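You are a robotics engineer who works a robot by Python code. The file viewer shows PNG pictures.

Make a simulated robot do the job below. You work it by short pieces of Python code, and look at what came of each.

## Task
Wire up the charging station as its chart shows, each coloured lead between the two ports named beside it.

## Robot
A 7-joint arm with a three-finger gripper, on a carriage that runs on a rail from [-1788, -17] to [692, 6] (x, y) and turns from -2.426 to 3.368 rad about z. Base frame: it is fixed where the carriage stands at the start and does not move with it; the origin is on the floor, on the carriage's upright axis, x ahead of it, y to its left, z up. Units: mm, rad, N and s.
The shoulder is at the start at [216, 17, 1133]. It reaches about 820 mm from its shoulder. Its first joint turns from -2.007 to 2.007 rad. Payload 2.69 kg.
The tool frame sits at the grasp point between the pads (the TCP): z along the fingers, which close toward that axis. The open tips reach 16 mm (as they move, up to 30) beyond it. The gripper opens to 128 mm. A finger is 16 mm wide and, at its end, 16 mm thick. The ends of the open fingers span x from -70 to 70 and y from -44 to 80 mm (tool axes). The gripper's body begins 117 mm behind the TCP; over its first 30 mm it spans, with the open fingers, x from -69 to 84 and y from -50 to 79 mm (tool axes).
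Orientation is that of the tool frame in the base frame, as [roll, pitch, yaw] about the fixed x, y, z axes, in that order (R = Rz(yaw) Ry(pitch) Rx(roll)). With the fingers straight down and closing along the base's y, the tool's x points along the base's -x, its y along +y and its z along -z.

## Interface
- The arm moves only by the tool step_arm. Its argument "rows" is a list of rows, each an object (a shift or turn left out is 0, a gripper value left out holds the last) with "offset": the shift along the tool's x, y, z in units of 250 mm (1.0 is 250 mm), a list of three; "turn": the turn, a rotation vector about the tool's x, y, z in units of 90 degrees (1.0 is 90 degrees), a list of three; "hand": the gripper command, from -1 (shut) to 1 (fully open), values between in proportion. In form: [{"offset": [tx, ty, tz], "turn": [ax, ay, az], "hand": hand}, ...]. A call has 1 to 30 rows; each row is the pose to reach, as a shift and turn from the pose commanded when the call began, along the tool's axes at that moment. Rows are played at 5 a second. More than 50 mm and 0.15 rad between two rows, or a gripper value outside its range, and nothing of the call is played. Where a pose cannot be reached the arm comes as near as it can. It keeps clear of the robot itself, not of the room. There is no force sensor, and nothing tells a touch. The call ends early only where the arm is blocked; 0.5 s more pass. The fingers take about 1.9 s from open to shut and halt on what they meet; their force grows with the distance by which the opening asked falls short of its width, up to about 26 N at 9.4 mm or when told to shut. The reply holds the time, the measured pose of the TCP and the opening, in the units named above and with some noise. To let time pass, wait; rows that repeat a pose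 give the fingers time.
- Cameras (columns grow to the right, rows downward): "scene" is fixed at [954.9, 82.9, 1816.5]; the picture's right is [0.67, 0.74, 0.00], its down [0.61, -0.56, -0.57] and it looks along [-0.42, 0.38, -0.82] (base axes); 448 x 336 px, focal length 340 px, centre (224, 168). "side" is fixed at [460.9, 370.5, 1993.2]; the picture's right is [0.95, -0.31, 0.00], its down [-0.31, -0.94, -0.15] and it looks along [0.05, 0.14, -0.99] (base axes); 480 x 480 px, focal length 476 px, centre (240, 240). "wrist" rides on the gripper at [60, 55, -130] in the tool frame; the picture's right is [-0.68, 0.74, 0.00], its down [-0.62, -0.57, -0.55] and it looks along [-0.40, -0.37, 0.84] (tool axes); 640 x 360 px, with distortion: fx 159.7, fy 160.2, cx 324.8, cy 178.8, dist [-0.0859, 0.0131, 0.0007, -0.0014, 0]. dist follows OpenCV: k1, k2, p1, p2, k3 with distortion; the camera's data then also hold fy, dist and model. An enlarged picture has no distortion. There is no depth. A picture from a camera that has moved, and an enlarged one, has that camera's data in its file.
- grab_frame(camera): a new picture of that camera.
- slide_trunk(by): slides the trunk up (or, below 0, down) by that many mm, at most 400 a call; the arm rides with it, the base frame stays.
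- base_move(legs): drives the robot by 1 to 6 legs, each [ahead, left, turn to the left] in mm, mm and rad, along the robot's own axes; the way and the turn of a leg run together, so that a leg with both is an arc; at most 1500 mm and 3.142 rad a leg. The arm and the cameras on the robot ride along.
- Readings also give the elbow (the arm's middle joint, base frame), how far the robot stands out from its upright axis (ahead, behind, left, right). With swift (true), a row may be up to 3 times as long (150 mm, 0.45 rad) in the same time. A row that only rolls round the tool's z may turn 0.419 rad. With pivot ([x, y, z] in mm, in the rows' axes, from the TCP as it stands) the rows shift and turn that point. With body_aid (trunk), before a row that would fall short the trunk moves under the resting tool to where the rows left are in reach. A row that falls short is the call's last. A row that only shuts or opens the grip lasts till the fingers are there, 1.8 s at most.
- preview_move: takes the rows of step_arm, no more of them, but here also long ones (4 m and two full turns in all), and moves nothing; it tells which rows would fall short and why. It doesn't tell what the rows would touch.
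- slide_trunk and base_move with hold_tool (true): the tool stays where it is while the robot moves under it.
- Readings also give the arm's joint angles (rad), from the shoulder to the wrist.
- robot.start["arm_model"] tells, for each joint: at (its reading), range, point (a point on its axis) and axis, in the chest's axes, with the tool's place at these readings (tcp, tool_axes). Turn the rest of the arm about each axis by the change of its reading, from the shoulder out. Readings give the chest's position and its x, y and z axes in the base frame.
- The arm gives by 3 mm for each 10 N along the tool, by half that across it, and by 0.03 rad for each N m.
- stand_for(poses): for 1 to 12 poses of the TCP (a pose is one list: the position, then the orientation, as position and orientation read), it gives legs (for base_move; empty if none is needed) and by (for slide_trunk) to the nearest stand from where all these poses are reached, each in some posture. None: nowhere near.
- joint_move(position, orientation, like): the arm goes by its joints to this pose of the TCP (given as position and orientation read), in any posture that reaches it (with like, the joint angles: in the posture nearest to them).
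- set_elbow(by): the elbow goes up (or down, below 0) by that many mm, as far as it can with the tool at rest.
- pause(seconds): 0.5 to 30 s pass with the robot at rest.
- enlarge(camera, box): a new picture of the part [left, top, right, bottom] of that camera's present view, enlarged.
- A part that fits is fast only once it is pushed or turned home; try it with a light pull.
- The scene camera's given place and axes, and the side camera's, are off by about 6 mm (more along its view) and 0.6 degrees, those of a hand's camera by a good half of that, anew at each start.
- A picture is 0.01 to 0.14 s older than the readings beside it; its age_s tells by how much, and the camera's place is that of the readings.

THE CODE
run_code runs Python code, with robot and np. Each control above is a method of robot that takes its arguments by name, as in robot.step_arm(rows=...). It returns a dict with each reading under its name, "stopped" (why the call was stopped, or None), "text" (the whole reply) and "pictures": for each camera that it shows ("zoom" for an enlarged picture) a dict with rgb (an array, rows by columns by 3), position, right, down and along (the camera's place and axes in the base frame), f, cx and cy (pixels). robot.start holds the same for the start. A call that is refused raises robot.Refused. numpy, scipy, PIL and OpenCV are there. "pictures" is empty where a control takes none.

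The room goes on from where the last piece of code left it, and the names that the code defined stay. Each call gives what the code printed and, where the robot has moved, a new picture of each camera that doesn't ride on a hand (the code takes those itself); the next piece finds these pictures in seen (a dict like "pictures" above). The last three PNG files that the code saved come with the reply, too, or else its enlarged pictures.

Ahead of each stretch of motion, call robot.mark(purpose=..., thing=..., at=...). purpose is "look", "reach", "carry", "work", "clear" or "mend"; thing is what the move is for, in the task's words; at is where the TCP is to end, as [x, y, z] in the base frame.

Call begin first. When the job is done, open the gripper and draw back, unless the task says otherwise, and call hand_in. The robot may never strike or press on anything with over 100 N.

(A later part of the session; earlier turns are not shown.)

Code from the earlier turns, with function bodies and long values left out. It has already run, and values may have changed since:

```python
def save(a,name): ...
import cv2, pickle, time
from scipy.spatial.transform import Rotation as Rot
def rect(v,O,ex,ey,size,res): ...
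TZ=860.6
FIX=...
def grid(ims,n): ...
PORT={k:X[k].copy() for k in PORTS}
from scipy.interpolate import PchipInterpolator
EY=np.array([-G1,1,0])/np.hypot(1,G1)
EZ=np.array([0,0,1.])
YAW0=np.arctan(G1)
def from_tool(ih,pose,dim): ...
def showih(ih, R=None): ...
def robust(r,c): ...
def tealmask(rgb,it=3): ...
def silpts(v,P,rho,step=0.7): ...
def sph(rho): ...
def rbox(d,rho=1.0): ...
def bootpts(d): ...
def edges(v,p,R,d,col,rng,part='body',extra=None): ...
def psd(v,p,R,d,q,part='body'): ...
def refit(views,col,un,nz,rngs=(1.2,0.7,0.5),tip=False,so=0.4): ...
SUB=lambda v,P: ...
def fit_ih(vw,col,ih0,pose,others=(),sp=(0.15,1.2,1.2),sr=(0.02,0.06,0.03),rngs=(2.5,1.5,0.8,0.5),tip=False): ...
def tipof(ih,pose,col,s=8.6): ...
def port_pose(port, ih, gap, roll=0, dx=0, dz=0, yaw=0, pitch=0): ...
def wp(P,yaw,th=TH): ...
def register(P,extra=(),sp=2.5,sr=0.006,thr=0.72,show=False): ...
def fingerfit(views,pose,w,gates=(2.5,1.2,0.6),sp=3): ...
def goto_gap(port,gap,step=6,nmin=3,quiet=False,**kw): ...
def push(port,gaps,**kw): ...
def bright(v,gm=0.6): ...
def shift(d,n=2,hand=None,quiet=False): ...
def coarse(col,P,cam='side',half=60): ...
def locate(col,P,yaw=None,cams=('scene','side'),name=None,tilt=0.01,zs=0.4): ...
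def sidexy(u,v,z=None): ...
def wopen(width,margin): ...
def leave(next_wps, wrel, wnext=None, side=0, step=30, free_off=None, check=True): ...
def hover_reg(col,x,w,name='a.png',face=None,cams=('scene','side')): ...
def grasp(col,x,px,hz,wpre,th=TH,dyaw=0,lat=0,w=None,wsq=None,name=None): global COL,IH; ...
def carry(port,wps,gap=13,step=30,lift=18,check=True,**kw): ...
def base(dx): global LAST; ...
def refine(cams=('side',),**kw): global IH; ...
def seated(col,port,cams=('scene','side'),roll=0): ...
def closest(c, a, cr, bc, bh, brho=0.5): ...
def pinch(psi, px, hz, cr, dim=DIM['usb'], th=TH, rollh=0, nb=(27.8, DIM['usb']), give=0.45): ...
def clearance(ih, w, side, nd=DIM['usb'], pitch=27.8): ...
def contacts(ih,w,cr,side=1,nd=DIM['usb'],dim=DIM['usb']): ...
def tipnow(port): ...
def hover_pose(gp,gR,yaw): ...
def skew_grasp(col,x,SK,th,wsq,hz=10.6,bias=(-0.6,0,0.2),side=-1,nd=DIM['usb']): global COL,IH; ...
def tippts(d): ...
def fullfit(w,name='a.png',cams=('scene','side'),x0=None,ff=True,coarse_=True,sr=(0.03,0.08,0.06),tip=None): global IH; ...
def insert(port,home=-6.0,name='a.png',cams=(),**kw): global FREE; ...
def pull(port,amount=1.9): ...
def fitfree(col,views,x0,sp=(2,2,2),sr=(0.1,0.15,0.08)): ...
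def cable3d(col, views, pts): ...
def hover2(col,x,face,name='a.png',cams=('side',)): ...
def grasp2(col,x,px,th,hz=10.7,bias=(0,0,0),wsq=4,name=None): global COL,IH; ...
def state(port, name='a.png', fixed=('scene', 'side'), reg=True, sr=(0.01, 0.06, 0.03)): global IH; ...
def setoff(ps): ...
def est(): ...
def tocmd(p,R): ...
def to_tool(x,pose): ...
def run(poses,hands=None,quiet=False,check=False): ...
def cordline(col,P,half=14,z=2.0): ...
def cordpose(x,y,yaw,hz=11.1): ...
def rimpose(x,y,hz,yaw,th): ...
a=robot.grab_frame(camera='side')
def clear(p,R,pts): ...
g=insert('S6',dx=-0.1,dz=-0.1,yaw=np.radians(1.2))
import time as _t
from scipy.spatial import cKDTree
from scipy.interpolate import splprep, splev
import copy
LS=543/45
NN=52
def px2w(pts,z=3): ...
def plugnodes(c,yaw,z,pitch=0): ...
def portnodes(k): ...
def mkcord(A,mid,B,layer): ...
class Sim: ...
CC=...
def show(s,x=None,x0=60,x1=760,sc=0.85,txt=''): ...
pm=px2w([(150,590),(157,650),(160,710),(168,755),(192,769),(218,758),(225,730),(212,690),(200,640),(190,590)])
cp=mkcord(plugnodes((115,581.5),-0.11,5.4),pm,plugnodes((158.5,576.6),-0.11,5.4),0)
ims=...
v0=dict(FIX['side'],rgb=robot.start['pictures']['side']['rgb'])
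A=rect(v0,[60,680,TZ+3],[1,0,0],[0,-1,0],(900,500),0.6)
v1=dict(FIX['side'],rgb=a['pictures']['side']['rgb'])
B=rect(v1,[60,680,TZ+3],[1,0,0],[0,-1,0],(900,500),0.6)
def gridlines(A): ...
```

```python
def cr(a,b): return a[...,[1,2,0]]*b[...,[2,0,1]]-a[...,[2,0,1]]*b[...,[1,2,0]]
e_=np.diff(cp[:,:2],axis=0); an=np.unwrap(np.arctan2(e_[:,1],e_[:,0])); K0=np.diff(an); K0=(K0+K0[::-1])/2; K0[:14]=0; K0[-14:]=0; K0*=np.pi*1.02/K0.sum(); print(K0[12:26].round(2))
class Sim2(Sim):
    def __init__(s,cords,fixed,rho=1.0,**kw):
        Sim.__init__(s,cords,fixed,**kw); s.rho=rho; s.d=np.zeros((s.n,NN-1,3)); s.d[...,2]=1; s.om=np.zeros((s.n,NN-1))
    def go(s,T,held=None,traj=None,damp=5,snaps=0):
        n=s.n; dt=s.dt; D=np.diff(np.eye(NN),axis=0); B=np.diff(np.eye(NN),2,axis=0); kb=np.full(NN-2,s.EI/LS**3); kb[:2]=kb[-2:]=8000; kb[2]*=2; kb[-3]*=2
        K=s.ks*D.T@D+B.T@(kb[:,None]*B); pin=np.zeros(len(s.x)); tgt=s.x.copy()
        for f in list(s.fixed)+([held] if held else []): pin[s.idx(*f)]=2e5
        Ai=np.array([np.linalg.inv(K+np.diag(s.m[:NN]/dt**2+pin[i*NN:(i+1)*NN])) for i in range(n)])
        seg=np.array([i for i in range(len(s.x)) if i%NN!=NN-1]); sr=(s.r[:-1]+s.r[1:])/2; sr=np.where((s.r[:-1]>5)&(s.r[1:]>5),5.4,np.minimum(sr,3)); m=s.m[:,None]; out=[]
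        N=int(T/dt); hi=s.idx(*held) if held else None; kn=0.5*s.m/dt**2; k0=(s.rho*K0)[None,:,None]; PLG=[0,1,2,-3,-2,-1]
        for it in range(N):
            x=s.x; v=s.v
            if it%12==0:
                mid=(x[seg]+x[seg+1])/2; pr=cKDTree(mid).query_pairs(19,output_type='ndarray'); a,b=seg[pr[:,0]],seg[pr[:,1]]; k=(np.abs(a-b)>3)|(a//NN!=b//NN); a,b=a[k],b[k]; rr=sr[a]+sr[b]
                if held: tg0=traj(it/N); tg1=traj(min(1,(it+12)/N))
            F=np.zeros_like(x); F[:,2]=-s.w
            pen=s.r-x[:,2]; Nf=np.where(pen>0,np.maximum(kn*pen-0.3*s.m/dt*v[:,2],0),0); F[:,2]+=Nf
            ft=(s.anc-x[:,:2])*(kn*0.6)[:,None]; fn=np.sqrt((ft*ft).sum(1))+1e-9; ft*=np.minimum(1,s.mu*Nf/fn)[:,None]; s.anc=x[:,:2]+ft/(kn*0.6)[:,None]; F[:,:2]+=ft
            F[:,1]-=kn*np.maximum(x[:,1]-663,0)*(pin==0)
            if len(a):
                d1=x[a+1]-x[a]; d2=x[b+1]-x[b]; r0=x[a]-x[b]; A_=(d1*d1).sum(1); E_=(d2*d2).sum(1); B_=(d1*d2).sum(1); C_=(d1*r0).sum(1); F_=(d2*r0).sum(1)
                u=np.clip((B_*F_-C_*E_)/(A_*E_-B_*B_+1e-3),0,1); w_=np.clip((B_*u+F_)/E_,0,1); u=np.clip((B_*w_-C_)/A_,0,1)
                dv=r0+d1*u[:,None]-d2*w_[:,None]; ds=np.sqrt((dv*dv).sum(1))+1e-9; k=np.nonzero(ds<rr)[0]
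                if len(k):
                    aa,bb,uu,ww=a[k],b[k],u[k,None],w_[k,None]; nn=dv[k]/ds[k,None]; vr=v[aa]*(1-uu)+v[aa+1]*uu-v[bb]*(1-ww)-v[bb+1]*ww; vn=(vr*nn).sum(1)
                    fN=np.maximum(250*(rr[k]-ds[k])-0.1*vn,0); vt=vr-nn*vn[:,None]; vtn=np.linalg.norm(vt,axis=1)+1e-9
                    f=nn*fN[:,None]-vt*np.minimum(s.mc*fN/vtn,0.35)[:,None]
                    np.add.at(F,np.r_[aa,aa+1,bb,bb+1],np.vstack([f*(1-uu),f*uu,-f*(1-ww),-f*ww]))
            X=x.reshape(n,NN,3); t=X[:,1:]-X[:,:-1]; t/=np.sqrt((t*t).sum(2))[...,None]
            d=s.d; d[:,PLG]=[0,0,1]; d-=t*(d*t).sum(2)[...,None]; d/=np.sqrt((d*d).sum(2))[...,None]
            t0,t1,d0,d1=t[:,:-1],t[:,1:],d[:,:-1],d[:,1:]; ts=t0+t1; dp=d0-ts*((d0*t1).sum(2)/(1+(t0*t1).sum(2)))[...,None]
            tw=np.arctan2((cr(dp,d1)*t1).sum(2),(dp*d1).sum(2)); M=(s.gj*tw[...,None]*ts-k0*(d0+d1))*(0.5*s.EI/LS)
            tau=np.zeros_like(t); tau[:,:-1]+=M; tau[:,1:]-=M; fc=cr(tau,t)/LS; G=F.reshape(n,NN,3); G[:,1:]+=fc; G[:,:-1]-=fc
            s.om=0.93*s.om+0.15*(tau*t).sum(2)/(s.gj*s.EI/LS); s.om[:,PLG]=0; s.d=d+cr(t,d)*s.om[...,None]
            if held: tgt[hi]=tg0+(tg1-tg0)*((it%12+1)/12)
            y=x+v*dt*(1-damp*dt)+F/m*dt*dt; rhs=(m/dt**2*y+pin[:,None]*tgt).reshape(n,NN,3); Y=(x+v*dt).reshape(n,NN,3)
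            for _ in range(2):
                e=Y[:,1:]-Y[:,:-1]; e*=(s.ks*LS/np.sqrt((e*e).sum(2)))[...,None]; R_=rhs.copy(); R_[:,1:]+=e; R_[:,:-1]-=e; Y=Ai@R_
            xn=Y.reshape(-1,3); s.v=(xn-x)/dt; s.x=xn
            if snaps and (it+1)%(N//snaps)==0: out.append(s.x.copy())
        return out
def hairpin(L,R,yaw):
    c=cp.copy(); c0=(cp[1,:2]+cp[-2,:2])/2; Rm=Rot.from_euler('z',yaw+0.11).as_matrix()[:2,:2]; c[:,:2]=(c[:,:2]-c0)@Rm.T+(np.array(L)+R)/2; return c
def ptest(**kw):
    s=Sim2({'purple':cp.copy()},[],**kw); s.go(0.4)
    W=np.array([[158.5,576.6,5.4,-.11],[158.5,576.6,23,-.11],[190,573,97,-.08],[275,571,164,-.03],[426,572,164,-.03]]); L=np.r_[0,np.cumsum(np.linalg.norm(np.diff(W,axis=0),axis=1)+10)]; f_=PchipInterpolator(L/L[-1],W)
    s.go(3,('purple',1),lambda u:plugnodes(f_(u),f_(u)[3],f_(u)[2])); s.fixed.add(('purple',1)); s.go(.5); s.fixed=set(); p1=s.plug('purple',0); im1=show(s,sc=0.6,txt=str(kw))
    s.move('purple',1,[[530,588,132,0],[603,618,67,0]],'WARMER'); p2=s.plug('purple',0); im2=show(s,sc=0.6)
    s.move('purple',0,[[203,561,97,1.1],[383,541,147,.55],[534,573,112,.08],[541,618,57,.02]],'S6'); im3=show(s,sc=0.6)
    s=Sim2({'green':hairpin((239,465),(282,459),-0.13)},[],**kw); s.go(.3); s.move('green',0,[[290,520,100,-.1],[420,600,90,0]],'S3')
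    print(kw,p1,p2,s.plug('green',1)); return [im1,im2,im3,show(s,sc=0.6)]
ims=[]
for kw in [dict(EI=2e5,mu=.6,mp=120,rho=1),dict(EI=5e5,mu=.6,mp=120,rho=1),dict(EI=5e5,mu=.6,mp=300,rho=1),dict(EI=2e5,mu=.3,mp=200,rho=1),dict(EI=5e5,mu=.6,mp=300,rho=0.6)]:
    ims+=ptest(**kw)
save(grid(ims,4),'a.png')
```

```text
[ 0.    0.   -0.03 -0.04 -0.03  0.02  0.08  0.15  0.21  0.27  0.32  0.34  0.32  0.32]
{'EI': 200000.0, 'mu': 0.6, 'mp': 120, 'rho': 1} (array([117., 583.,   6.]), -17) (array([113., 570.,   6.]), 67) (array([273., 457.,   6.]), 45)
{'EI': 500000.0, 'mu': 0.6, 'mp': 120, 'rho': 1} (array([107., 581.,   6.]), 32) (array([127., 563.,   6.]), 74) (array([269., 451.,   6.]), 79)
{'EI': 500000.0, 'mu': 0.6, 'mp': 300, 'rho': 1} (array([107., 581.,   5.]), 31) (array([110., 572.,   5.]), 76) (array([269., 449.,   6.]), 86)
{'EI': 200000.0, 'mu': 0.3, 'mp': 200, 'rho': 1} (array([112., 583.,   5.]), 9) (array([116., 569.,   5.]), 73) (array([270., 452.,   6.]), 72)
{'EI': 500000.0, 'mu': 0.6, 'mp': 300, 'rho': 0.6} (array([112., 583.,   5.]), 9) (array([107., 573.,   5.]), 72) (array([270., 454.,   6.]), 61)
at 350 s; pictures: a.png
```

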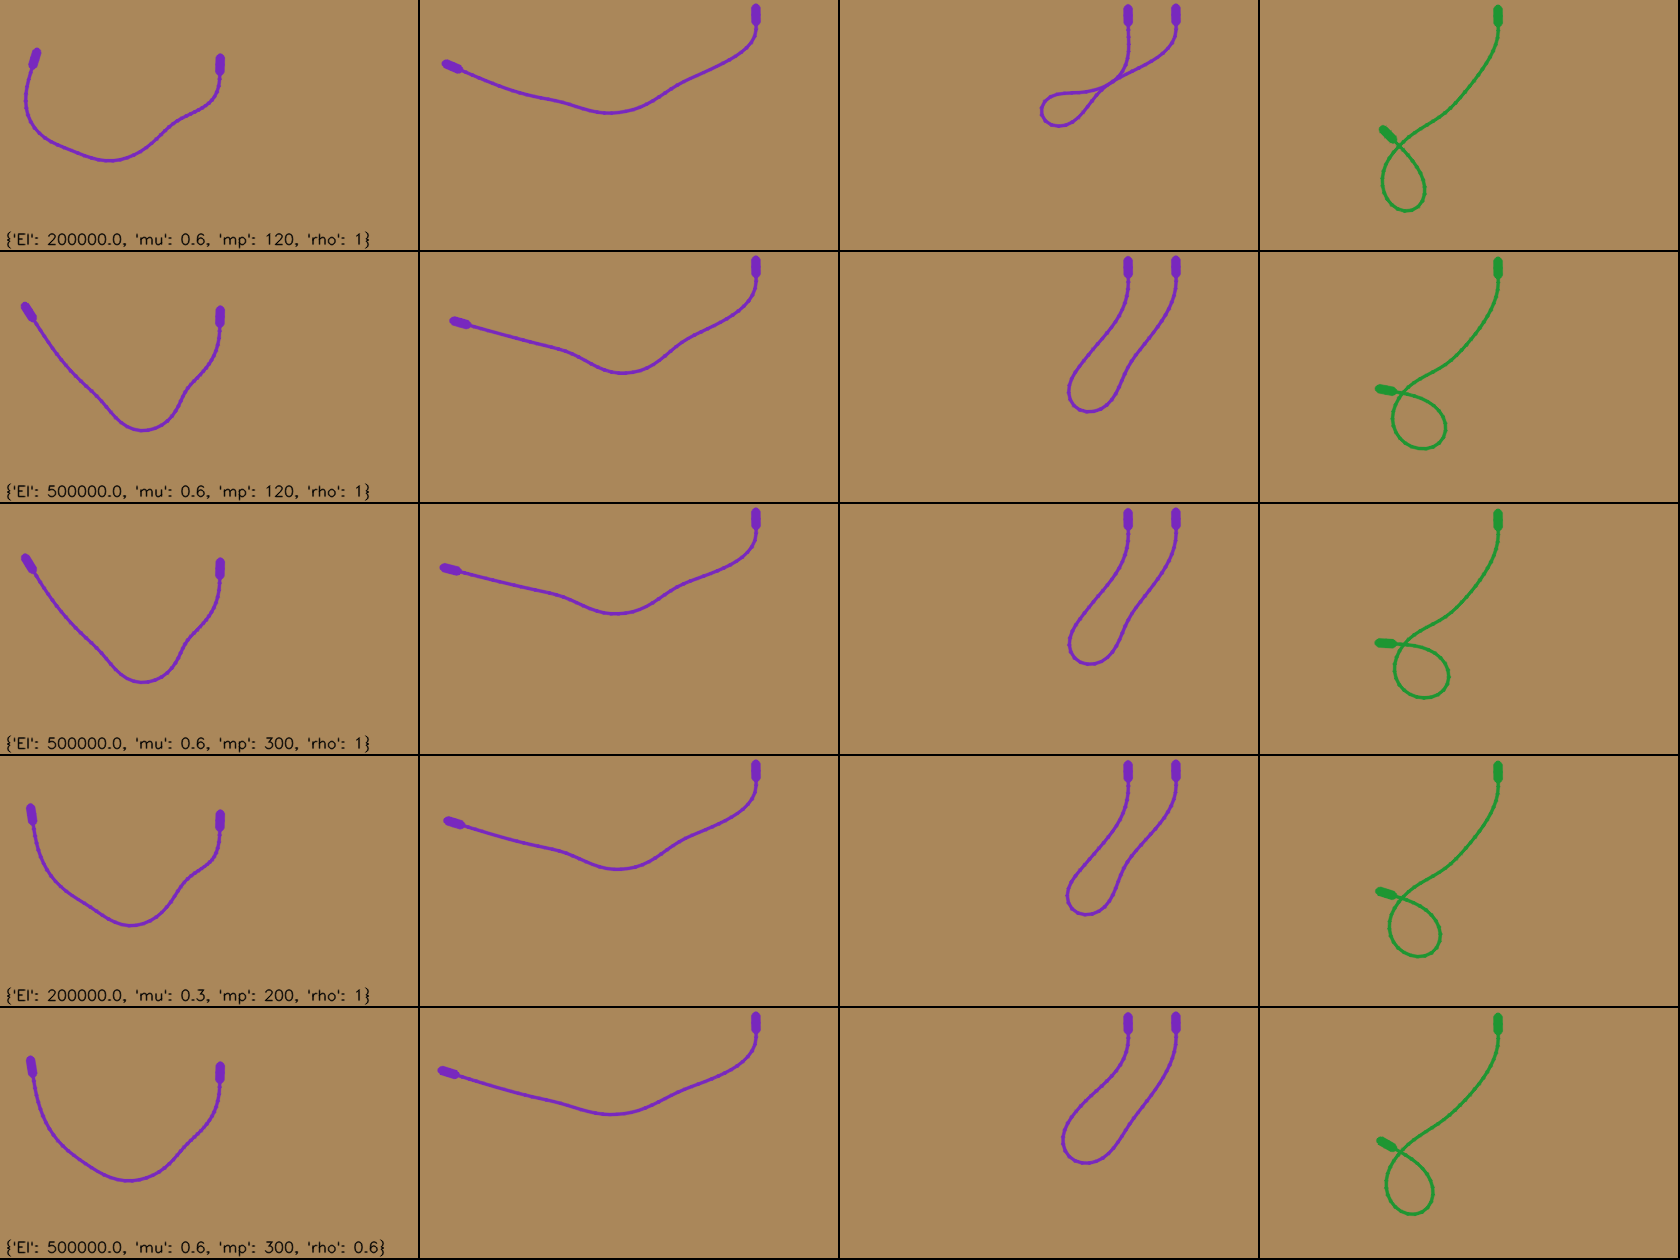

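```python
def R2W(pts): return np.array([[60+u*0.6,680-v*0.6] for u,v in pts])
def layout():
    C={}
    C['white']=mkcord(plugnodes((288,549),-0.18,5.4),R2W([(362,330),(345,420),(318,500),(299,590),(300,645),(335,674),(375,662),(398,620),(406,530),(420,440),(435,330)]),plugnodes((331,541),-0.18,5.4),0)
    C['red']=mkcord(portnodes('S1'),R2W([(553,160),(528,270),(492,340),(460,395),(425,445),(420,495),(450,535),(495,545),(570,522),(625,478),(655,420),(660,350)]),plugnodes((451,527),0.09,5.4),0)
    C['blue']=mkcord(portnodes('BRUSH'),R2W([(472,180),(481,280),(478,380),(483,455),(510,483),(550,490),(585,470),(595,400),(603,290),(610,180)]),portnodes('S2'),1)
    C['yellow']=mkcord(portnodes('S4'),R2W([(702,200),(690,290),(662,390),(635,460),(637,525),(675,585),(740,620),(830,600),(930,597)]),plugnodes((701,322),-1.57,5.4),1)
    C['green']=mkcord(portnodes('S3'),R2W([(645,145),(600,210),(525,248),(440,272),(360,268),(305,295),(282,360),(287,440),(308,505),(348,533),(390,510),(408,450)]),plugnodes((305,464),0.0,5.4),2)
    C['orange']=mkcord(portnodes('S5'),R2W([(772,180),(798,300),(825,390),(850,450),(895,471),(945,453),(978,400),(1005,300),(1028,190)]),portnodes('TIMERIN'),0)
    C['purple']=mkcord(portnodes('S6'),np.array([(541,550),(543,470),(548,415),(578,388),(608,412),(615,470),(618,550)]),portnodes('WARMER'),1)
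    return C
C0=layout(); FX=[('red',0),('blue',0),('blue',1),('yellow',0),('green',0),('orange',0),('orange',1),('purple',0),('purple',1)]
ims=[]
for kw in [dict(EI=5e5,mu=.8,mp=200,rho=1,mc=.6),dict(EI=9e5,mu=.6,mp=150,rho=1),dict(EI=9e5,mu=1.0,mp=300,rho=1,mc=.8),dict(EI=1.5e6,mu=.8,mp=300,rho=1,mc=.6)]:
    o=ptest(**kw)
    s=Sim2(C0,FX,**kw); s.go(0.6,damp=150); s.go(1.0); ims+=o[:3]+[show(s,sc=0.6)]
save(grid(ims,4),'a.png')
```

```text
length 535; length 532; length 529; length 536; length 537; length 527; length 521; {'EI': 500000.0, 'mu': 0.8, 'mp': 200, 'rho': 1, 'mc': 0.6} (array([109., 582.,   5.]), 25) (array([112., 571.,   5.]), 74) (array([270., 452.,   6.]), 69)
{'EI': 900000.0, 'mu': 0.6, 'mp': 150, 'rho': 1} (array([105., 579.,   6.]), 47) (array([141., 561.,   6.]), 77) (array([299., 518.,   6.]), 81)
{'EI': 900000.0, 'mu': 1.0, 'mp': 300, 'rho': 1, 'mc': 0.8} (array([106., 580.,   5.]), 43) (array([108., 572.,   5.]), 77) (array([269., 445.,   5.]), 104)
{'EI': 1500000.0, 'mu': 0.8, 'mp': 300, 'rho': 1, 'mc': 0.6} (array([104., 578.,   6.]), 51) (array([129., 568.,   5.]), 80) (array([269., 447.,   5.]), 94)
at 350 s; pictures: a.png
```

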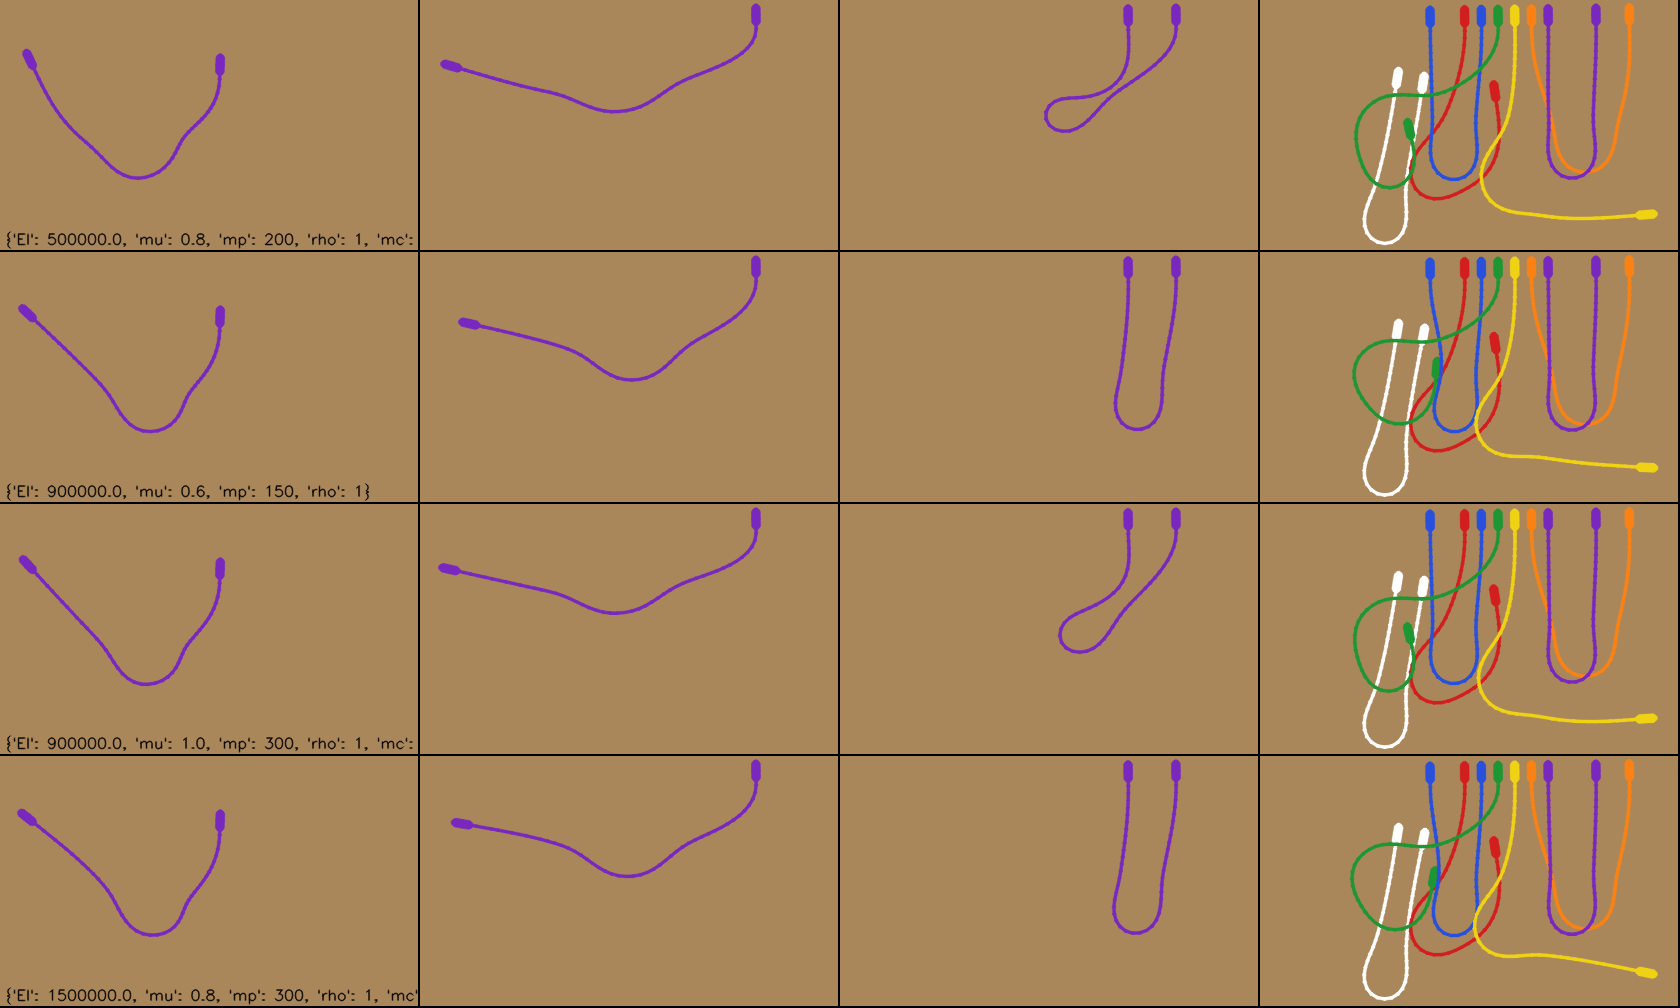

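```python
PS=[dict(EI=6e5,mu=.6,mp=170,rho=1,mc=.5),dict(EI=9e5,mu=.7,mp=200,rho=1,mc=.6)]
C1={k:v.copy() for k,v in C0.items()}
C1['green'][-8:,2]=np.array([2.2,2.5,3,4,5,5.4,5.4,5.4]); C1['green'][-8:,0]-=np.linspace(1,3,8)
S0=[]
for kw in PS:
    s=Sim2(C1,FX,**kw); s.go(0.8,damp=250); s.go(0.6); S0.append(s)
def trial(s0,steps,txt=''):
    s=copy.deepcopy(s0); ims=[]
    for name,end,wps,port in steps:
        s.move(name,end,wps,port); ims.append(show(s,x0=100,x1=700,sc=0.65,txt=txt+' '+name+' '+str(port)))
    return s,ims
t0=_t.time(); ims=[]
for s0 in S0:
    ims.append(show(s0,x0=100,x1=700,sc=0.65))
    for txt,st in [('direct',('green',1,[[290,520,100,0],[272,600,70,0]],'EDGER')),('left',('green',1,[[230,490,100,0.2],[170,560,110,0.3],[240,610,60,0]],'EDGER')),('high',('green',1,[[280,490,200,0],[250,560,240,0],[265,610,100,0]],'EDGER')),
                   ('direct',('white',0,[[320,555,120,-.1],[480,570,140,0],[565,610,60,0]],'S7')),('swing',('white',0,[[200,520,90,0],[170,480,190,0],[330,480,230,0],[520,560,150,0],[565,610,60,0]],'S7')),
                   ('R direct',('white',1,[[360,550,120,-.1],[480,570,140,0],[565,610,60,0]],'S7')),('high',('white',0,[[285,520,200,-.1],[300,500,300,0],[480,540,250,0],[565,610,80,0]],'S7'))]:
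        ims+=trial(s0,[st],txt)[1]
print(_t.time()-t0)
save(grid(ims,4),'a.png')
```

```text
74.17258024215698
at 350 s; pictures: a.png
```

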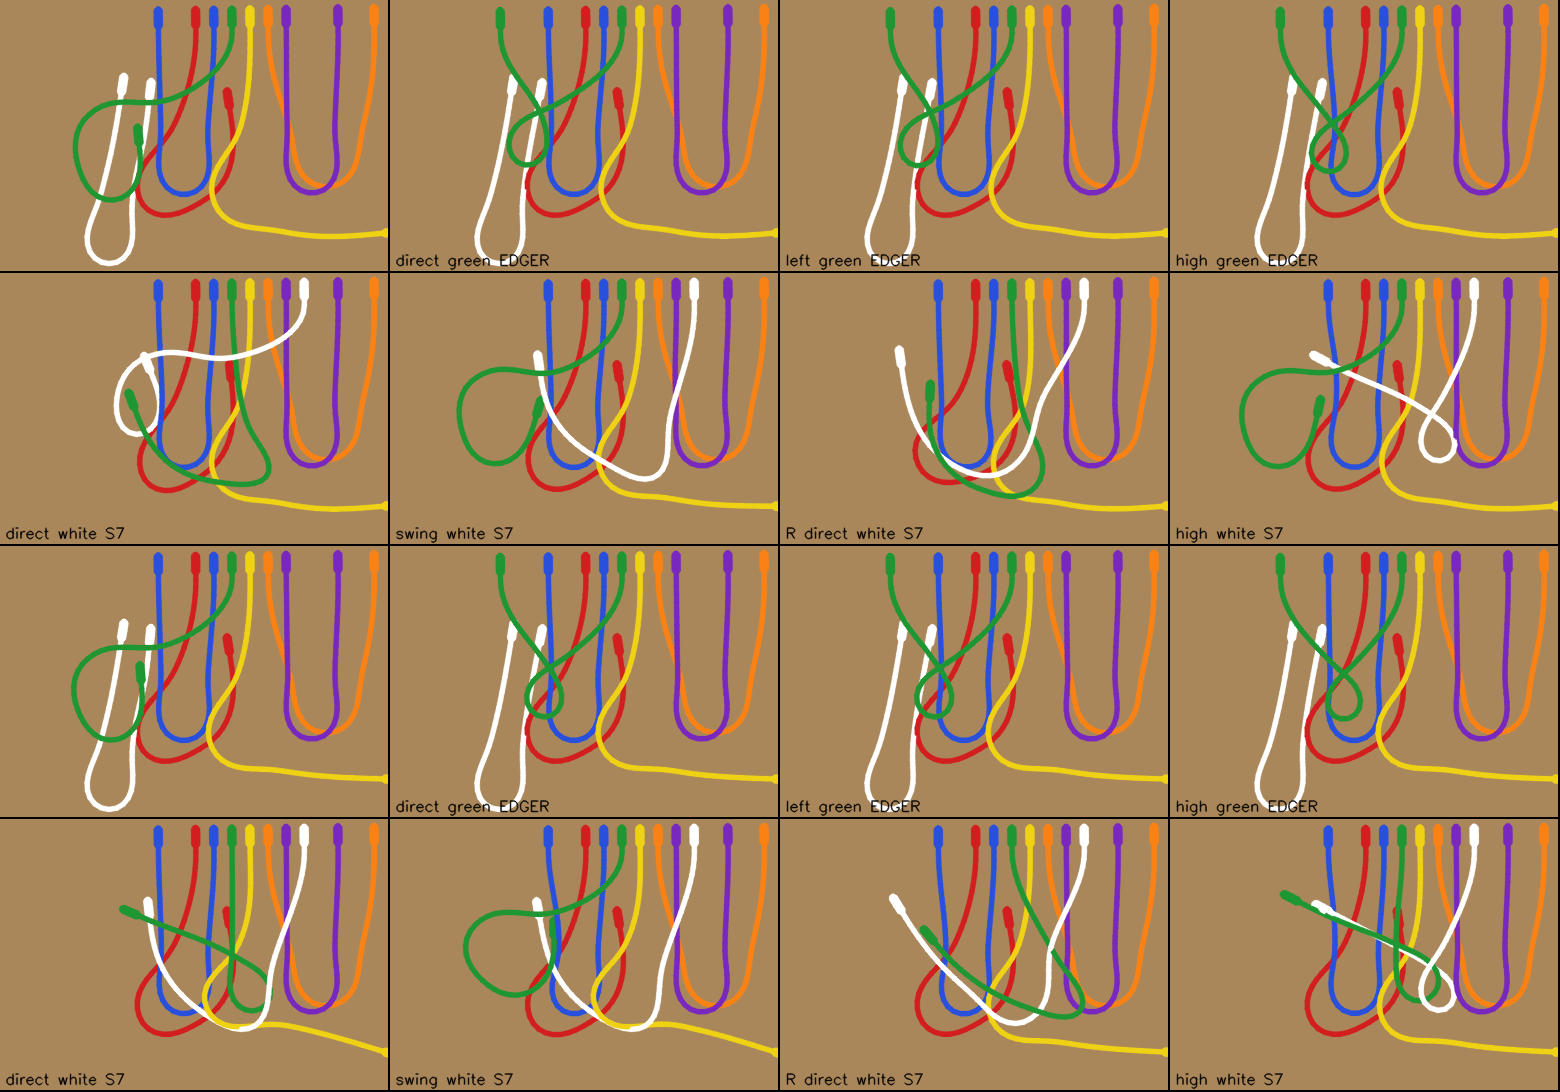

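```python
import os, multiprocessing as mpc
print(os.cpu_count(), len(os.sched_getaffinity(0)))
def room(s,name,end,x=None):
    # smallest gap (mm) between the descending fingers and other cords, at a rear pinch; also plug height, heading
    x=s.x if x is None else x; ii=s.idx(name,end); P=x[ii]; h=P[0]-P[2]; pit=np.degrees(np.arcsin(h[2]/np.linalg.norm(h))); h[2]=0; h/=np.linalg.norm(h); l=np.array([-h[1],h[0],0]); c=P[1]-h*0.9
    usb=name in('red','green'); px,hw,sl=(-10,18.2,0.53) if usb else (-13,16.5,0.73)
    own=set(range(ii[0]-9,ii[0]+10))&set(range(s.names.index(name)*NN,(s.names.index(name)+1)*NN))
    sg=np.array([i for i in range(len(x)) if i%NN!=NN-1 and i not in own and i+1 not in own]); u=np.linspace(0,1,5)[:-1]
    Q=(x[sg][:,None]*(1-u)[None,:,None]+x[sg+1][:,None]*u[None,:,None]).reshape(-1,3); r=np.repeat(np.minimum(s.r[sg],s.r[sg+1]),4)
    a=(Q-c)@h-px; b=np.abs((Q-c)@l); z=Q[:,2]-(c[2]-5.4)
    under=np.maximum(0,-a-3)*sl+np.maximum(0,a+2)*1.2     # height of the fingers' underside
    gap=np.maximum.reduce([b-r-hw-8,under-(z+r),a-r-12])
    over=np.maximum.reduce([b-r-7,a-r-(22-px),-a-r-4,6-z])
    return round(float(min(gap.min(),over.min())),1),round(float(c[2]),1),round(float(pit)),c[:2].round().tolist(),round(float(np.degrees(np.arctan2(-h[0],h[1]))))
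s=Sim2(C0,FX)
for k in [('white',0),('white',1),('green',1),('red',1)]: print(k,room(s,*k),room(S0[0],*k))
```

```text
2 2
('white', 0) (-4.5, 5.4, 0, [288.0, 549.0], -10) (-5.2, 6.0, 3, [288.0, 550.0], -9)
('white', 1) (-10.6, 5.4, 0, [331.0, 541.0], -10) (-11.2, 5.8, 2, [330.0, 542.0], -7)
('green', 1) (-3.8, 5.4, 0, [305.0, 464.0], 0) (-3.7, 5.6, -1, [312.0, 472.0], 5)
('red', 1) (-5.6, 5.4, 0, [451.0, 527.0], 5) (-5.7, 5.9, 3, [451.0, 528.0], 9)
at 350 s; pictures: none, as the robot has not moved
```

```python
def room(s,name,end,x=None):
    # room (mm) for the descending fingers at a rear pinch (a cord outside a finger's middle is just nudged aside)
    x=s.x if x is None else x; ii=s.idx(name,end); P=x[ii]; h=P[0]-P[2]; pit=np.degrees(np.arcsin(h[2]/np.linalg.norm(h))); h[2]=0; h/=np.linalg.norm(h); l=np.array([-h[1],h[0],0]); c=P[1]-h*0.9
    usb=name in('red','green'); px,hw,sl=(-10,18.2,0.53) if usb else (-13,16.5,0.73)
    own=set(range(ii[0]-9,ii[0]+10))&set(range(s.names.index(name)*NN,(s.names.index(name)+1)*NN))
    sg=np.array([i for i in range(len(x)) if i%NN!=NN-1 and i not in own and i+1 not in own]); u=np.linspace(0,1,9)[:-1]
    Q=(x[sg][:,None]*(1-u)[None,:,None]+x[sg+1][:,None]*u[None,:,None]).reshape(-1,3); r=np.repeat(np.minimum(s.r[sg],s.r[sg+1]),8)
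    a=(Q-c)@h-px; b=np.abs((Q-c)@l); z=Q[:,2]-(c[2]-5.4)
    under=np.maximum(0,-a-2)*sl+np.maximum(0,a+2)*1.2+np.minimum(8,(b-hw)**2/14)
    gap=np.maximum.reduce([b-r-hw-2,under-(z+r),a-r-12])
    over=np.maximum.reduce([b-r-7,a-r-(22-px),-a-r-4,6-z])
    return round(float(min(gap.min(),over.min(),20)),1),round(float(c[2]),1),c[:2].round().astype(int).tolist(),round(float(np.degrees(np.arctan2(-h[0],h[1]))))
s=Sim2(C0,FX)
for k in [('white',0),('white',1),('green',1),('red',1)]: print(k,room(s,*k))
C2={k:C1[k] for k in ['white','red','blue','yellow','green']}; FX2=[f for f in FX if f[0] in C2]
PS=[dict(EI=6e5,mu=.6,mp=170,rho=1,mc=.5),dict(EI=9e5,mu=.7,mp=200,rho=1,mc=.6),dict(EI=8e5,mu=.65,mp=130,rho=0.8,mc=.7,gj=0.6)]
S0=[]
for kw in PS:
    s=Sim2(C2,FX2,**kw); s.go(0.8,damp=300); s.go(0.3,damp=30); S0.append(s)
paths={'a':[[320,555,120,-.1],[480,570,140,0]],'b':[[300,545,170,-.1],[450,540,210,0],[560,570,150,0]],'c':[[300,520,150,0],[450,450,180,0],[600,500,150,0]],
 'd':[[320,555,120,-.1],[520,560,160,0],[680,560,120,0]],'e':[[300,560,60,-.1],[450,590,75,0]],'f':[[220,520,100,0],[260,470,190,0],[480,500,190,0]],
 'g':[[290,500,140,0],[400,400,160,0],[620,400,130,0],[590,540,100,0]],'h':[[310,550,150,-.1],[430,570,260,0],[560,580,200,0]]}
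RES={}; ims=[]; t0=_t.time()
for k,w in paths.items():
    for j,s0 in enumerate(S0):
        s,im=trial(s0,[('white',0,w+[[566,612,60,0]],'S7')],k); RES[k,j]=s; ims+=im
        print(k,j,'wR',room(s,'white',1),'g',room(s,'green',1),'r',room(s,'red',1))
print(_t.time()-t0)
save(grid(ims[:12],3),'a.png'); save(grid(ims[12:],3),'b.png')
```

```text
('white', 0) (-3.5, 5.4, [288, 549], -10)
('white', 1) (-8.0, 5.4, [331, 541], -10)
('green', 1) (-1.3, 5.4, [305, 464], 0)
('red', 1) (-1.5, 5.4, [451, 527], 5)
a 0 wR (-6.8, 5.4, [326, 541], 23) g (2.2, 5.4, [300, 482], 23) r (-3.2, 6.0, [456, 529], 4)
a 1 wR (-5.0, 5.9, [330, 543], 20) g (12.5, 5.4, [297, 503], 39) r (-5.2, 5.9, [450, 528], 9)
a 2 wR (-6.0, 5.4, [329, 544], 4) g (9.3, 5.4, [291, 497], 36) r (-3.5, 6.1, [451, 528], 9)
b 0 wR (-8.9, 5.4, [328, 542], 7) g (-3.6, 5.6, [328, 471], -15) r (-3.5, 6.0, [450, 528], 9)
b 1 wR (-5.6, 6.5, [338, 549], 66) g (-4.9, 5.6, [343, 478], -29) r (-6.5, 6.2, [451, 528], 9)
b 2 wR (-8.8, 5.4, [330, 543], 16) g (-4.3, 6.1, [336, 470], -22) r (-5.6, 6.1, [451, 528], 9)
c 0 wR (-8.2, 5.4, [328, 542], 9) g (-2.9, 5.6, [330, 469], -17) r (-3.2, 6.0, [450, 528], 9)
c 1 wR (-6.8, 5.7, [332, 543], 23) g (-4.1, 5.5, [340, 480], -27) r (-6.3, 5.9, [451, 528], 9)
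c 2 wR (-7.8, 5.4, [330, 542], 16) g (-4.5, 6.2, [336, 468], -22) r (-5.4, 6.1, [451, 528], 9)
d 0 wR (-7.5, 5.4, [389, 524], -36) g (0.7, 5.4, [311, 508], 23) r (-5.9, 5.9, [454, 529], 5)
d 1 wR (-6.5, 5.5, [327, 547], 32) g (5.5, 6.1, [300, 513], 82) r (-8.0, 6.3, [451, 528], 9)
d 2 wR (-6.8, 5.6, [325, 546], 25) g (11.9, 5.7, [296, 500], 56) r (-7.1, 6.2, [451, 528], 9)
e 0 wR (-9.0, 5.9, [326, 544], 24) g (-6.9, 5.4, [337, 472], -18) r (-7.4, 6.0, [450, 528], 9)
e 1 wR (-9.7, 5.8, [342, 549], 18) g (-3.5, 5.4, [347, 488], -9) r (-4.4, 6.0, [450, 528], 10)
e 2 wR (-8.0, 5.9, [341, 549], 16) g (0.6, 5.5, [410, 426], -67) r (-4.7, 6.1, [451, 528], 9)
f 0 wR (-8.8, 5.4, [328, 542], 7) g (-3.5, 5.6, [328, 469], -17) r (-4.4, 6.1, [450, 528], 9)
f 1 wR (-6.8, 5.7, [331, 542], 18) g (-3.3, 5.4, [336, 479], -23) r (-5.9, 6.0, [450, 528], 9)
f 2 wR (-8.7, 5.4, [330, 542], 15) g (-4.5, 6.0, [335, 469], -21) r (-5.9, 6.1, [451, 528], 9)
g 0 wR (-8.7, 5.4, [328, 542], 7) g (-3.3, 5.6, [328, 469], -16) r (-3.9, 6.0, [450, 528], 9)
g 1 wR (-6.6, 5.4, [328, 542], 12) g (14.5, 6.7, [275, 573], 71) r (-4.7, 6.0, [451, 528], 9)
g 2 wR (-7.1, 5.4, [330, 542], 17) g (-5.5, 6.2, [335, 467], -26) r (-5.9, 6.1, [451, 528], 9)
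h 0 wR (-7.9, 5.8, [330, 549], 62) g (-1.2, 5.5, [334, 468], -22) r (-1.9, 6.1, [451, 528], 9)
h 1 wR (-4.9, 6.4, [336, 548], 67) g (-5.6, 5.7, [343, 480], -26) r (-6.2, 6.2, [451, 528], 9)
h 2 wR (-6.5, 5.7, [333, 545], 22) g (0.4, 8.4, [458, 414], -100) r (-3.4, 6.1, [451, 528], 9)
198.19854760169983
at 350 s; pictures: a.png, b.png
```

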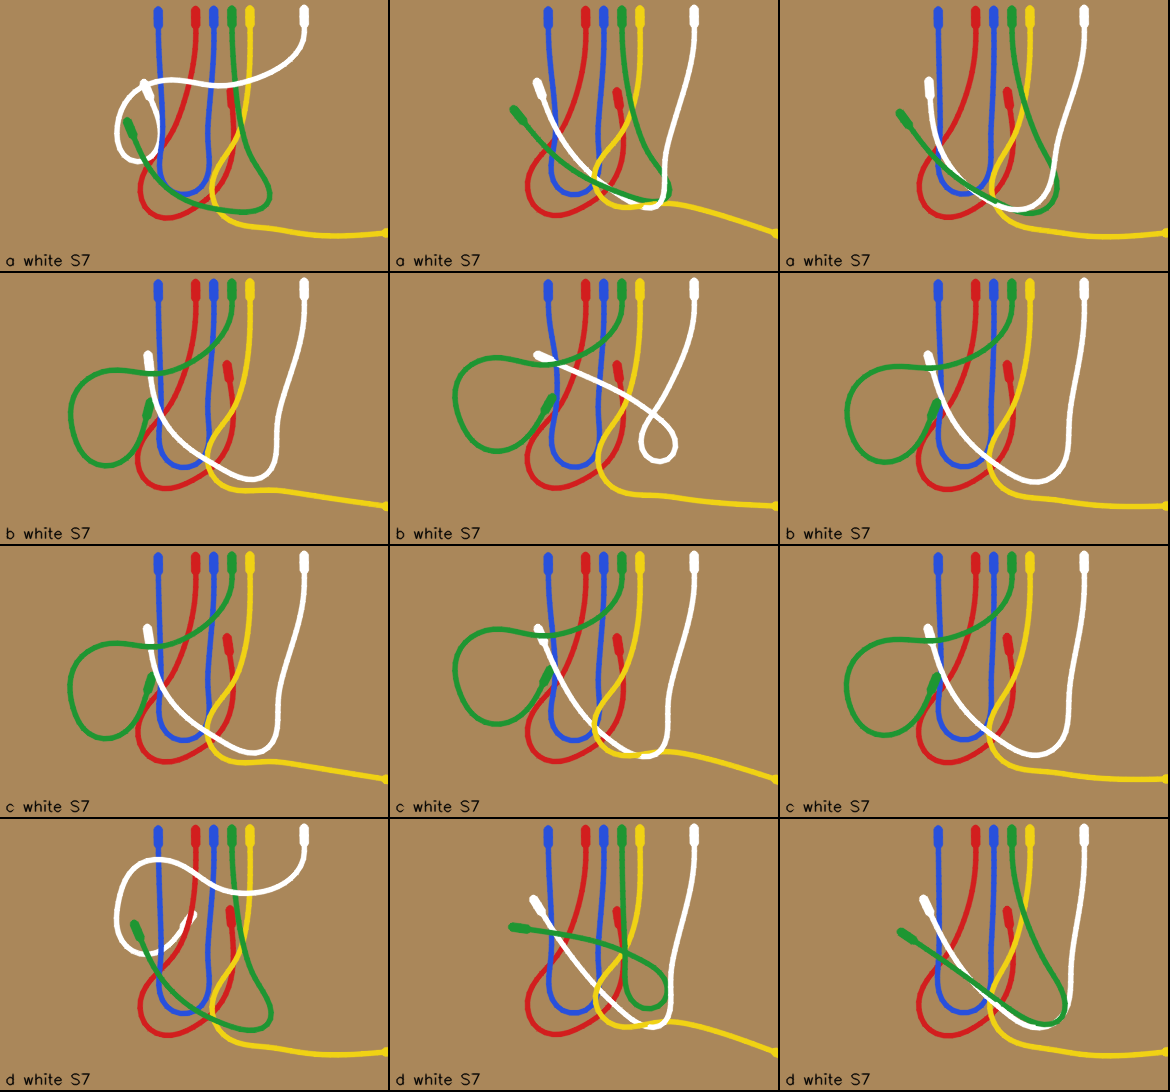

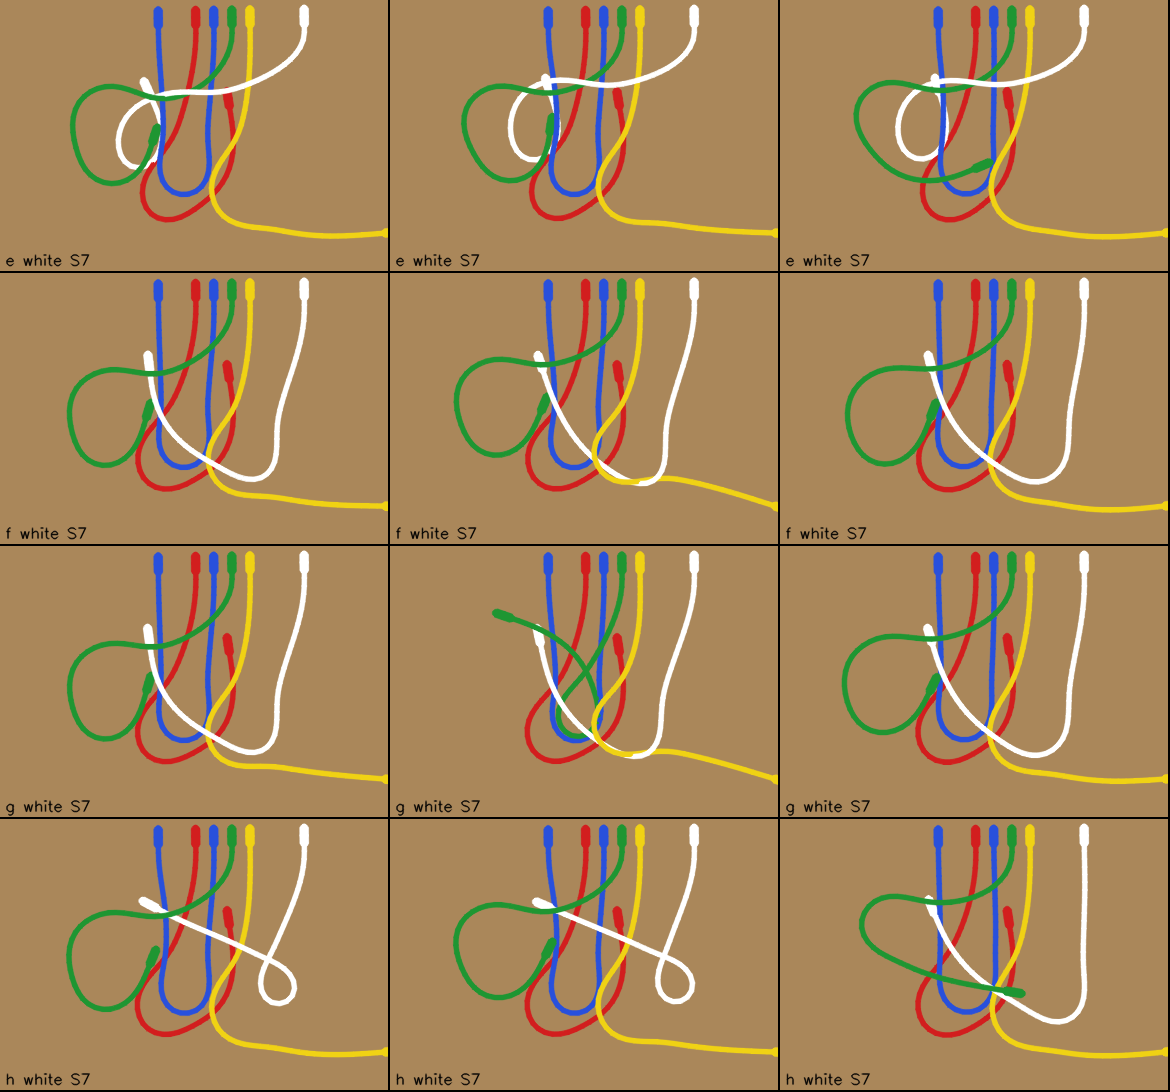

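```python
def trial(s0,steps,txt=''):
    s=copy.deepcopy(s0); ims=[]
    for name,end,wps,port in steps:
        s.move(name,end,wps,port); ims.append(show(s,x0=100,x1=860,sc=0.52,txt=txt+' '+name+' '+str(port)))
    return s,ims
pathsR={'a':[[360,550,110,-.1],[480,570,130,0]],'b':[[345,540,160,-.1],[460,530,200,0],[560,570,140,0]],'c':[[350,555,70,-.1],[470,585,85,0]]}
ims=[]; t0=_t.time(); RR={}
for k,w in pathsR.items():
    for j,s0 in enumerate(S0):
        s,im=trial(s0,[('white',1,w+[[566,612,60,0]],'S7')],k); RR[k,j]=s; ims+=im
        print(k,j,'wL',room(s,'white',0),'g',room(s,'green',1),'r',room(s,'red',1))
        s,im=trial(s,[('white',0,[[300,540,130,0.2],[550,530,190,0],[780,570,130,0],[819,615,60,0]],'DIMIN')],k); RR[k,j,2]=s; ims+=im
        print('     then g',room(s,'green',1),'r',room(s,'red',1),'y',room(s,'yellow',1))
print(_t.time()-t0)
save(grid(ims[:12],4),'a.png'); save(grid(ims[12:],2),'b.png')
```

```text
a 0 wL (18.6, 5.4, [283, 550], 13) g (-1.0, 5.4, [322, 501], 13) r (4.9, 5.9, [450, 528], 13)
     then g (-3.7, 5.9, [339, 503], 79) r (5.1, 6.1, [450, 528], 13) y (20.0, 5.6, [703, 323], -87)
a 1 wL (20.0, 5.4, [280, 549], 31) g (-2.6, 5.9, [324, 496], 42) r (-3.1, 6.1, [450, 528], 9)
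     then g (-2.8, 8.5, [348, 473], 89) r (-3.1, 6.2, [450, 528], 9) y (20.0, 5.6, [703, 322], -93)
a 2 wL (16.1, 5.4, [278, 555], 14) g (-1.9, 5.4, [302, 504], 28) r (-3.9, 6.2, [452, 530], 11)
     then g (-3.5, 9.6, [333, 478], 77) r (-5.6, 6.3, [452, 530], 11) y (20.0, 5.8, [703, 323], -85)
b 0 wL (4.4, 5.9, [279, 548], 37) g (-1.5, 5.9, [319, 521], 15) r (-5.8, 5.9, [456, 529], 4)
     then g (-1.7, 5.8, [318, 539], 60) r (-2.6, 6.0, [456, 529], 4) y (20.0, 5.6, [703, 323], -86)
b 1 wL (20.0, 5.4, [280, 549], 31) g (-3.4, 6.0, [326, 494], 45) r (-3.1, 6.1, [451, 528], 9)
     then g (-2.8, 8.5, [348, 473], 89) r (-3.2, 6.2, [451, 528], 9) y (20.0, 5.6, [703, 322], -93)
b 2 wL (20.0, 5.5, [280, 553], 18) g (-2.0, 5.8, [311, 497], 36) r (-5.1, 6.2, [452, 529], 7)
     then g (-3.4, 8.4, [329, 479], 77) r (-5.6, 6.3, [452, 529], 7) y (20.0, 5.8, [703, 323], -84)
c 0 wL (0.2, 5.4, [286, 552], -7) g (-0.6, 9.1, [342, 392], -138) r (-9.0, 6.4, [450, 528], 11)
     then g (3.5, 5.6, [375, 393], -111) r (-6.9, 6.0, [450, 528], 13) y (20.0, 5.6, [703, 323], -85)
c 1 wL (-0.6, 5.4, [274, 565], 17) g (-2.9, 5.4, [334, 373], -145) r (-9.6, 6.1, [450, 528], 10)
     then g (-1.4, 5.4, [340, 365], -131) r (-8.4, 6.1, [450, 528], 10) y (20.0, 5.6, [703, 322], -93)
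c 2 wL (20.0, 5.4, [277, 552], 24) g (-1.6, 6.5, [371, 429], -113) r (-4.9, 6.1, [451, 529], 9)
     then g (-1.1, 5.7, [370, 410], -122) r (-5.0, 6.1, [451, 529], 9) y (20.0, 5.8, [703, 323], -84)
131.5236349105835
at 350 s; pictures: a.png, b.png
```

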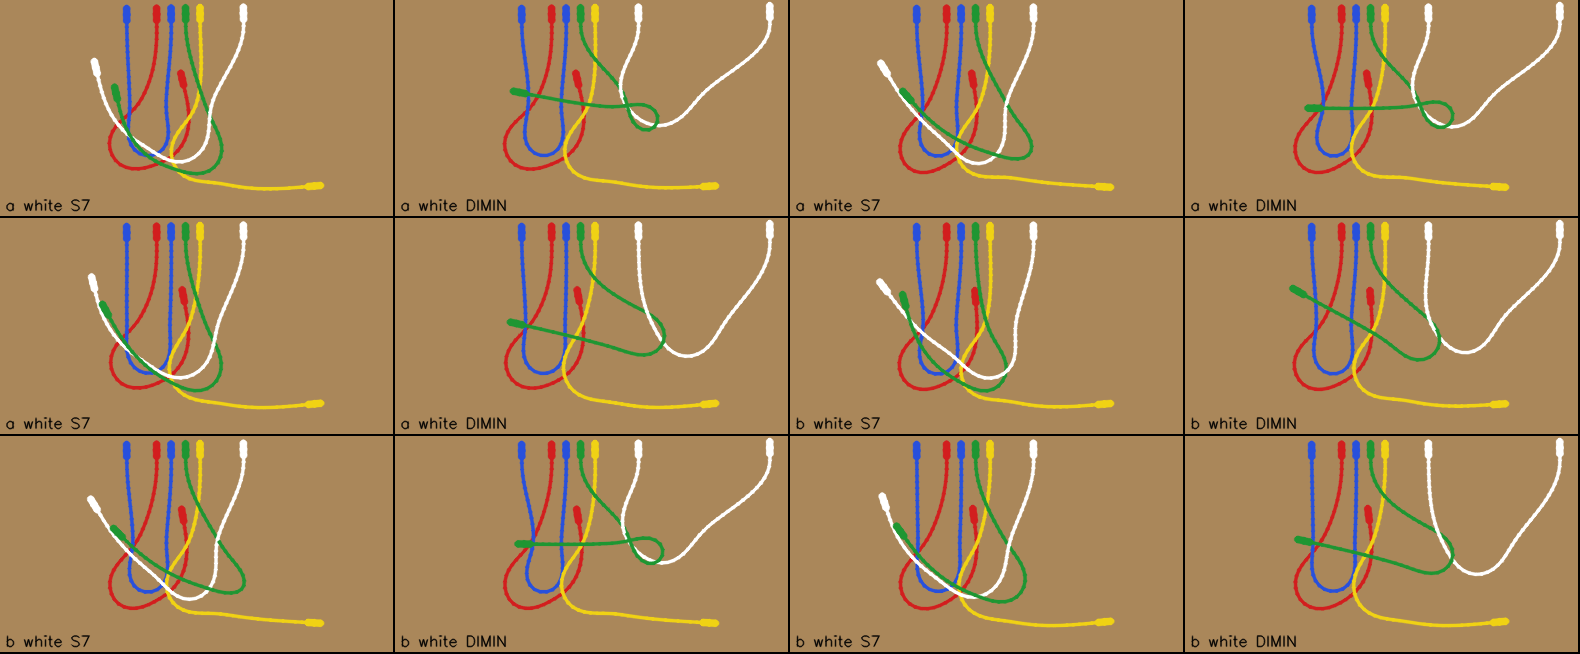

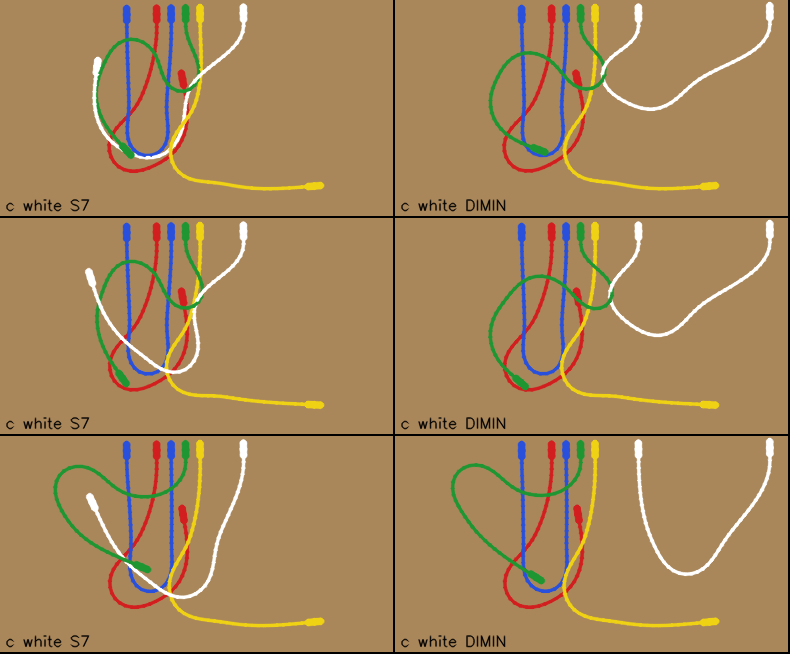

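```python
ims=[]; t0=_t.time(); R2={}
for k in 'adbf':
    for j in range(3):
        s,im=trial(RES[k,j],[('white',1,[[360,545,130,0.2],[560,540,190,0],[780,570,130,0],[819,615,60,0]],'DIMIN')],k+str(j)); R2[k,j]=s; ims+=im
        print(k,j,'g',room(s,'green',1),'r',room(s,'red',1),'y',room(s,'yellow',1))
print(_t.time()-t0)
save(grid(ims,3),'a.png')
```

```text
a 0 g (-6.0, 5.4, [326, 540], 22) r (-7.8, 6.1, [456, 529], 4) y (20.0, 5.6, [703, 322], -89)
a 1 g (6.0, 5.5, [388, 460], 96) r (-3.3, 6.0, [450, 528], 10) y (20.0, 5.4, [691, 321], 180)
a 2 g (-3.7, 6.1, [324, 488], 75) r (-5.1, 6.3, [451, 528], 9) y (20.0, 5.8, [703, 323], -84)
d 0 g (20.0, 5.4, [293, 506], 38) r (-5.6, 6.0, [455, 529], 8) y (20.0, 5.6, [703, 323], -86)
d 1 g (4.1, 5.5, [382, 461], 108) r (6.3, 6.1, [450, 528], 10) y (20.0, 5.5, [693, 311], -172)
d 2 g (-0.9, 6.3, [321, 482], 75) r (-5.1, 6.3, [451, 528], 9) y (20.0, 5.8, [703, 323], -84)
b 0 g (-3.4, 8.3, [336, 462], 78) r (-1.2, 6.1, [450, 528], 9) y (20.0, 5.6, [703, 321], -98)
b 1 g (-1.8, 6.0, [336, 403], 101) r (-2.9, 6.0, [450, 528], 9) y (20.0, 5.6, [703, 322], -93)
b 2 g (-2.7, 5.4, [335, 414], 177) r (-5.8, 6.1, [451, 528], 9) y (20.0, 5.8, [703, 322], -89)
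f 0 g (1.5, 6.1, [325, 455], 86) r (-4.6, 6.2, [450, 528], 9) y (20.0, 5.6, [703, 322], -91)
f 1 g (-0.8, 5.4, [339, 406], -135) r (6.9, 5.6, [450, 528], 9) y (20.0, 6.0, [702, 318], -110)
f 2 g (-2.9, 5.4, [335, 413], 176) r (-5.3, 6.1, [451, 528], 9) y (20.0, 5.8, [703, 323], -84)
87.96674799919128
at 350 s; pictures: a.png
```

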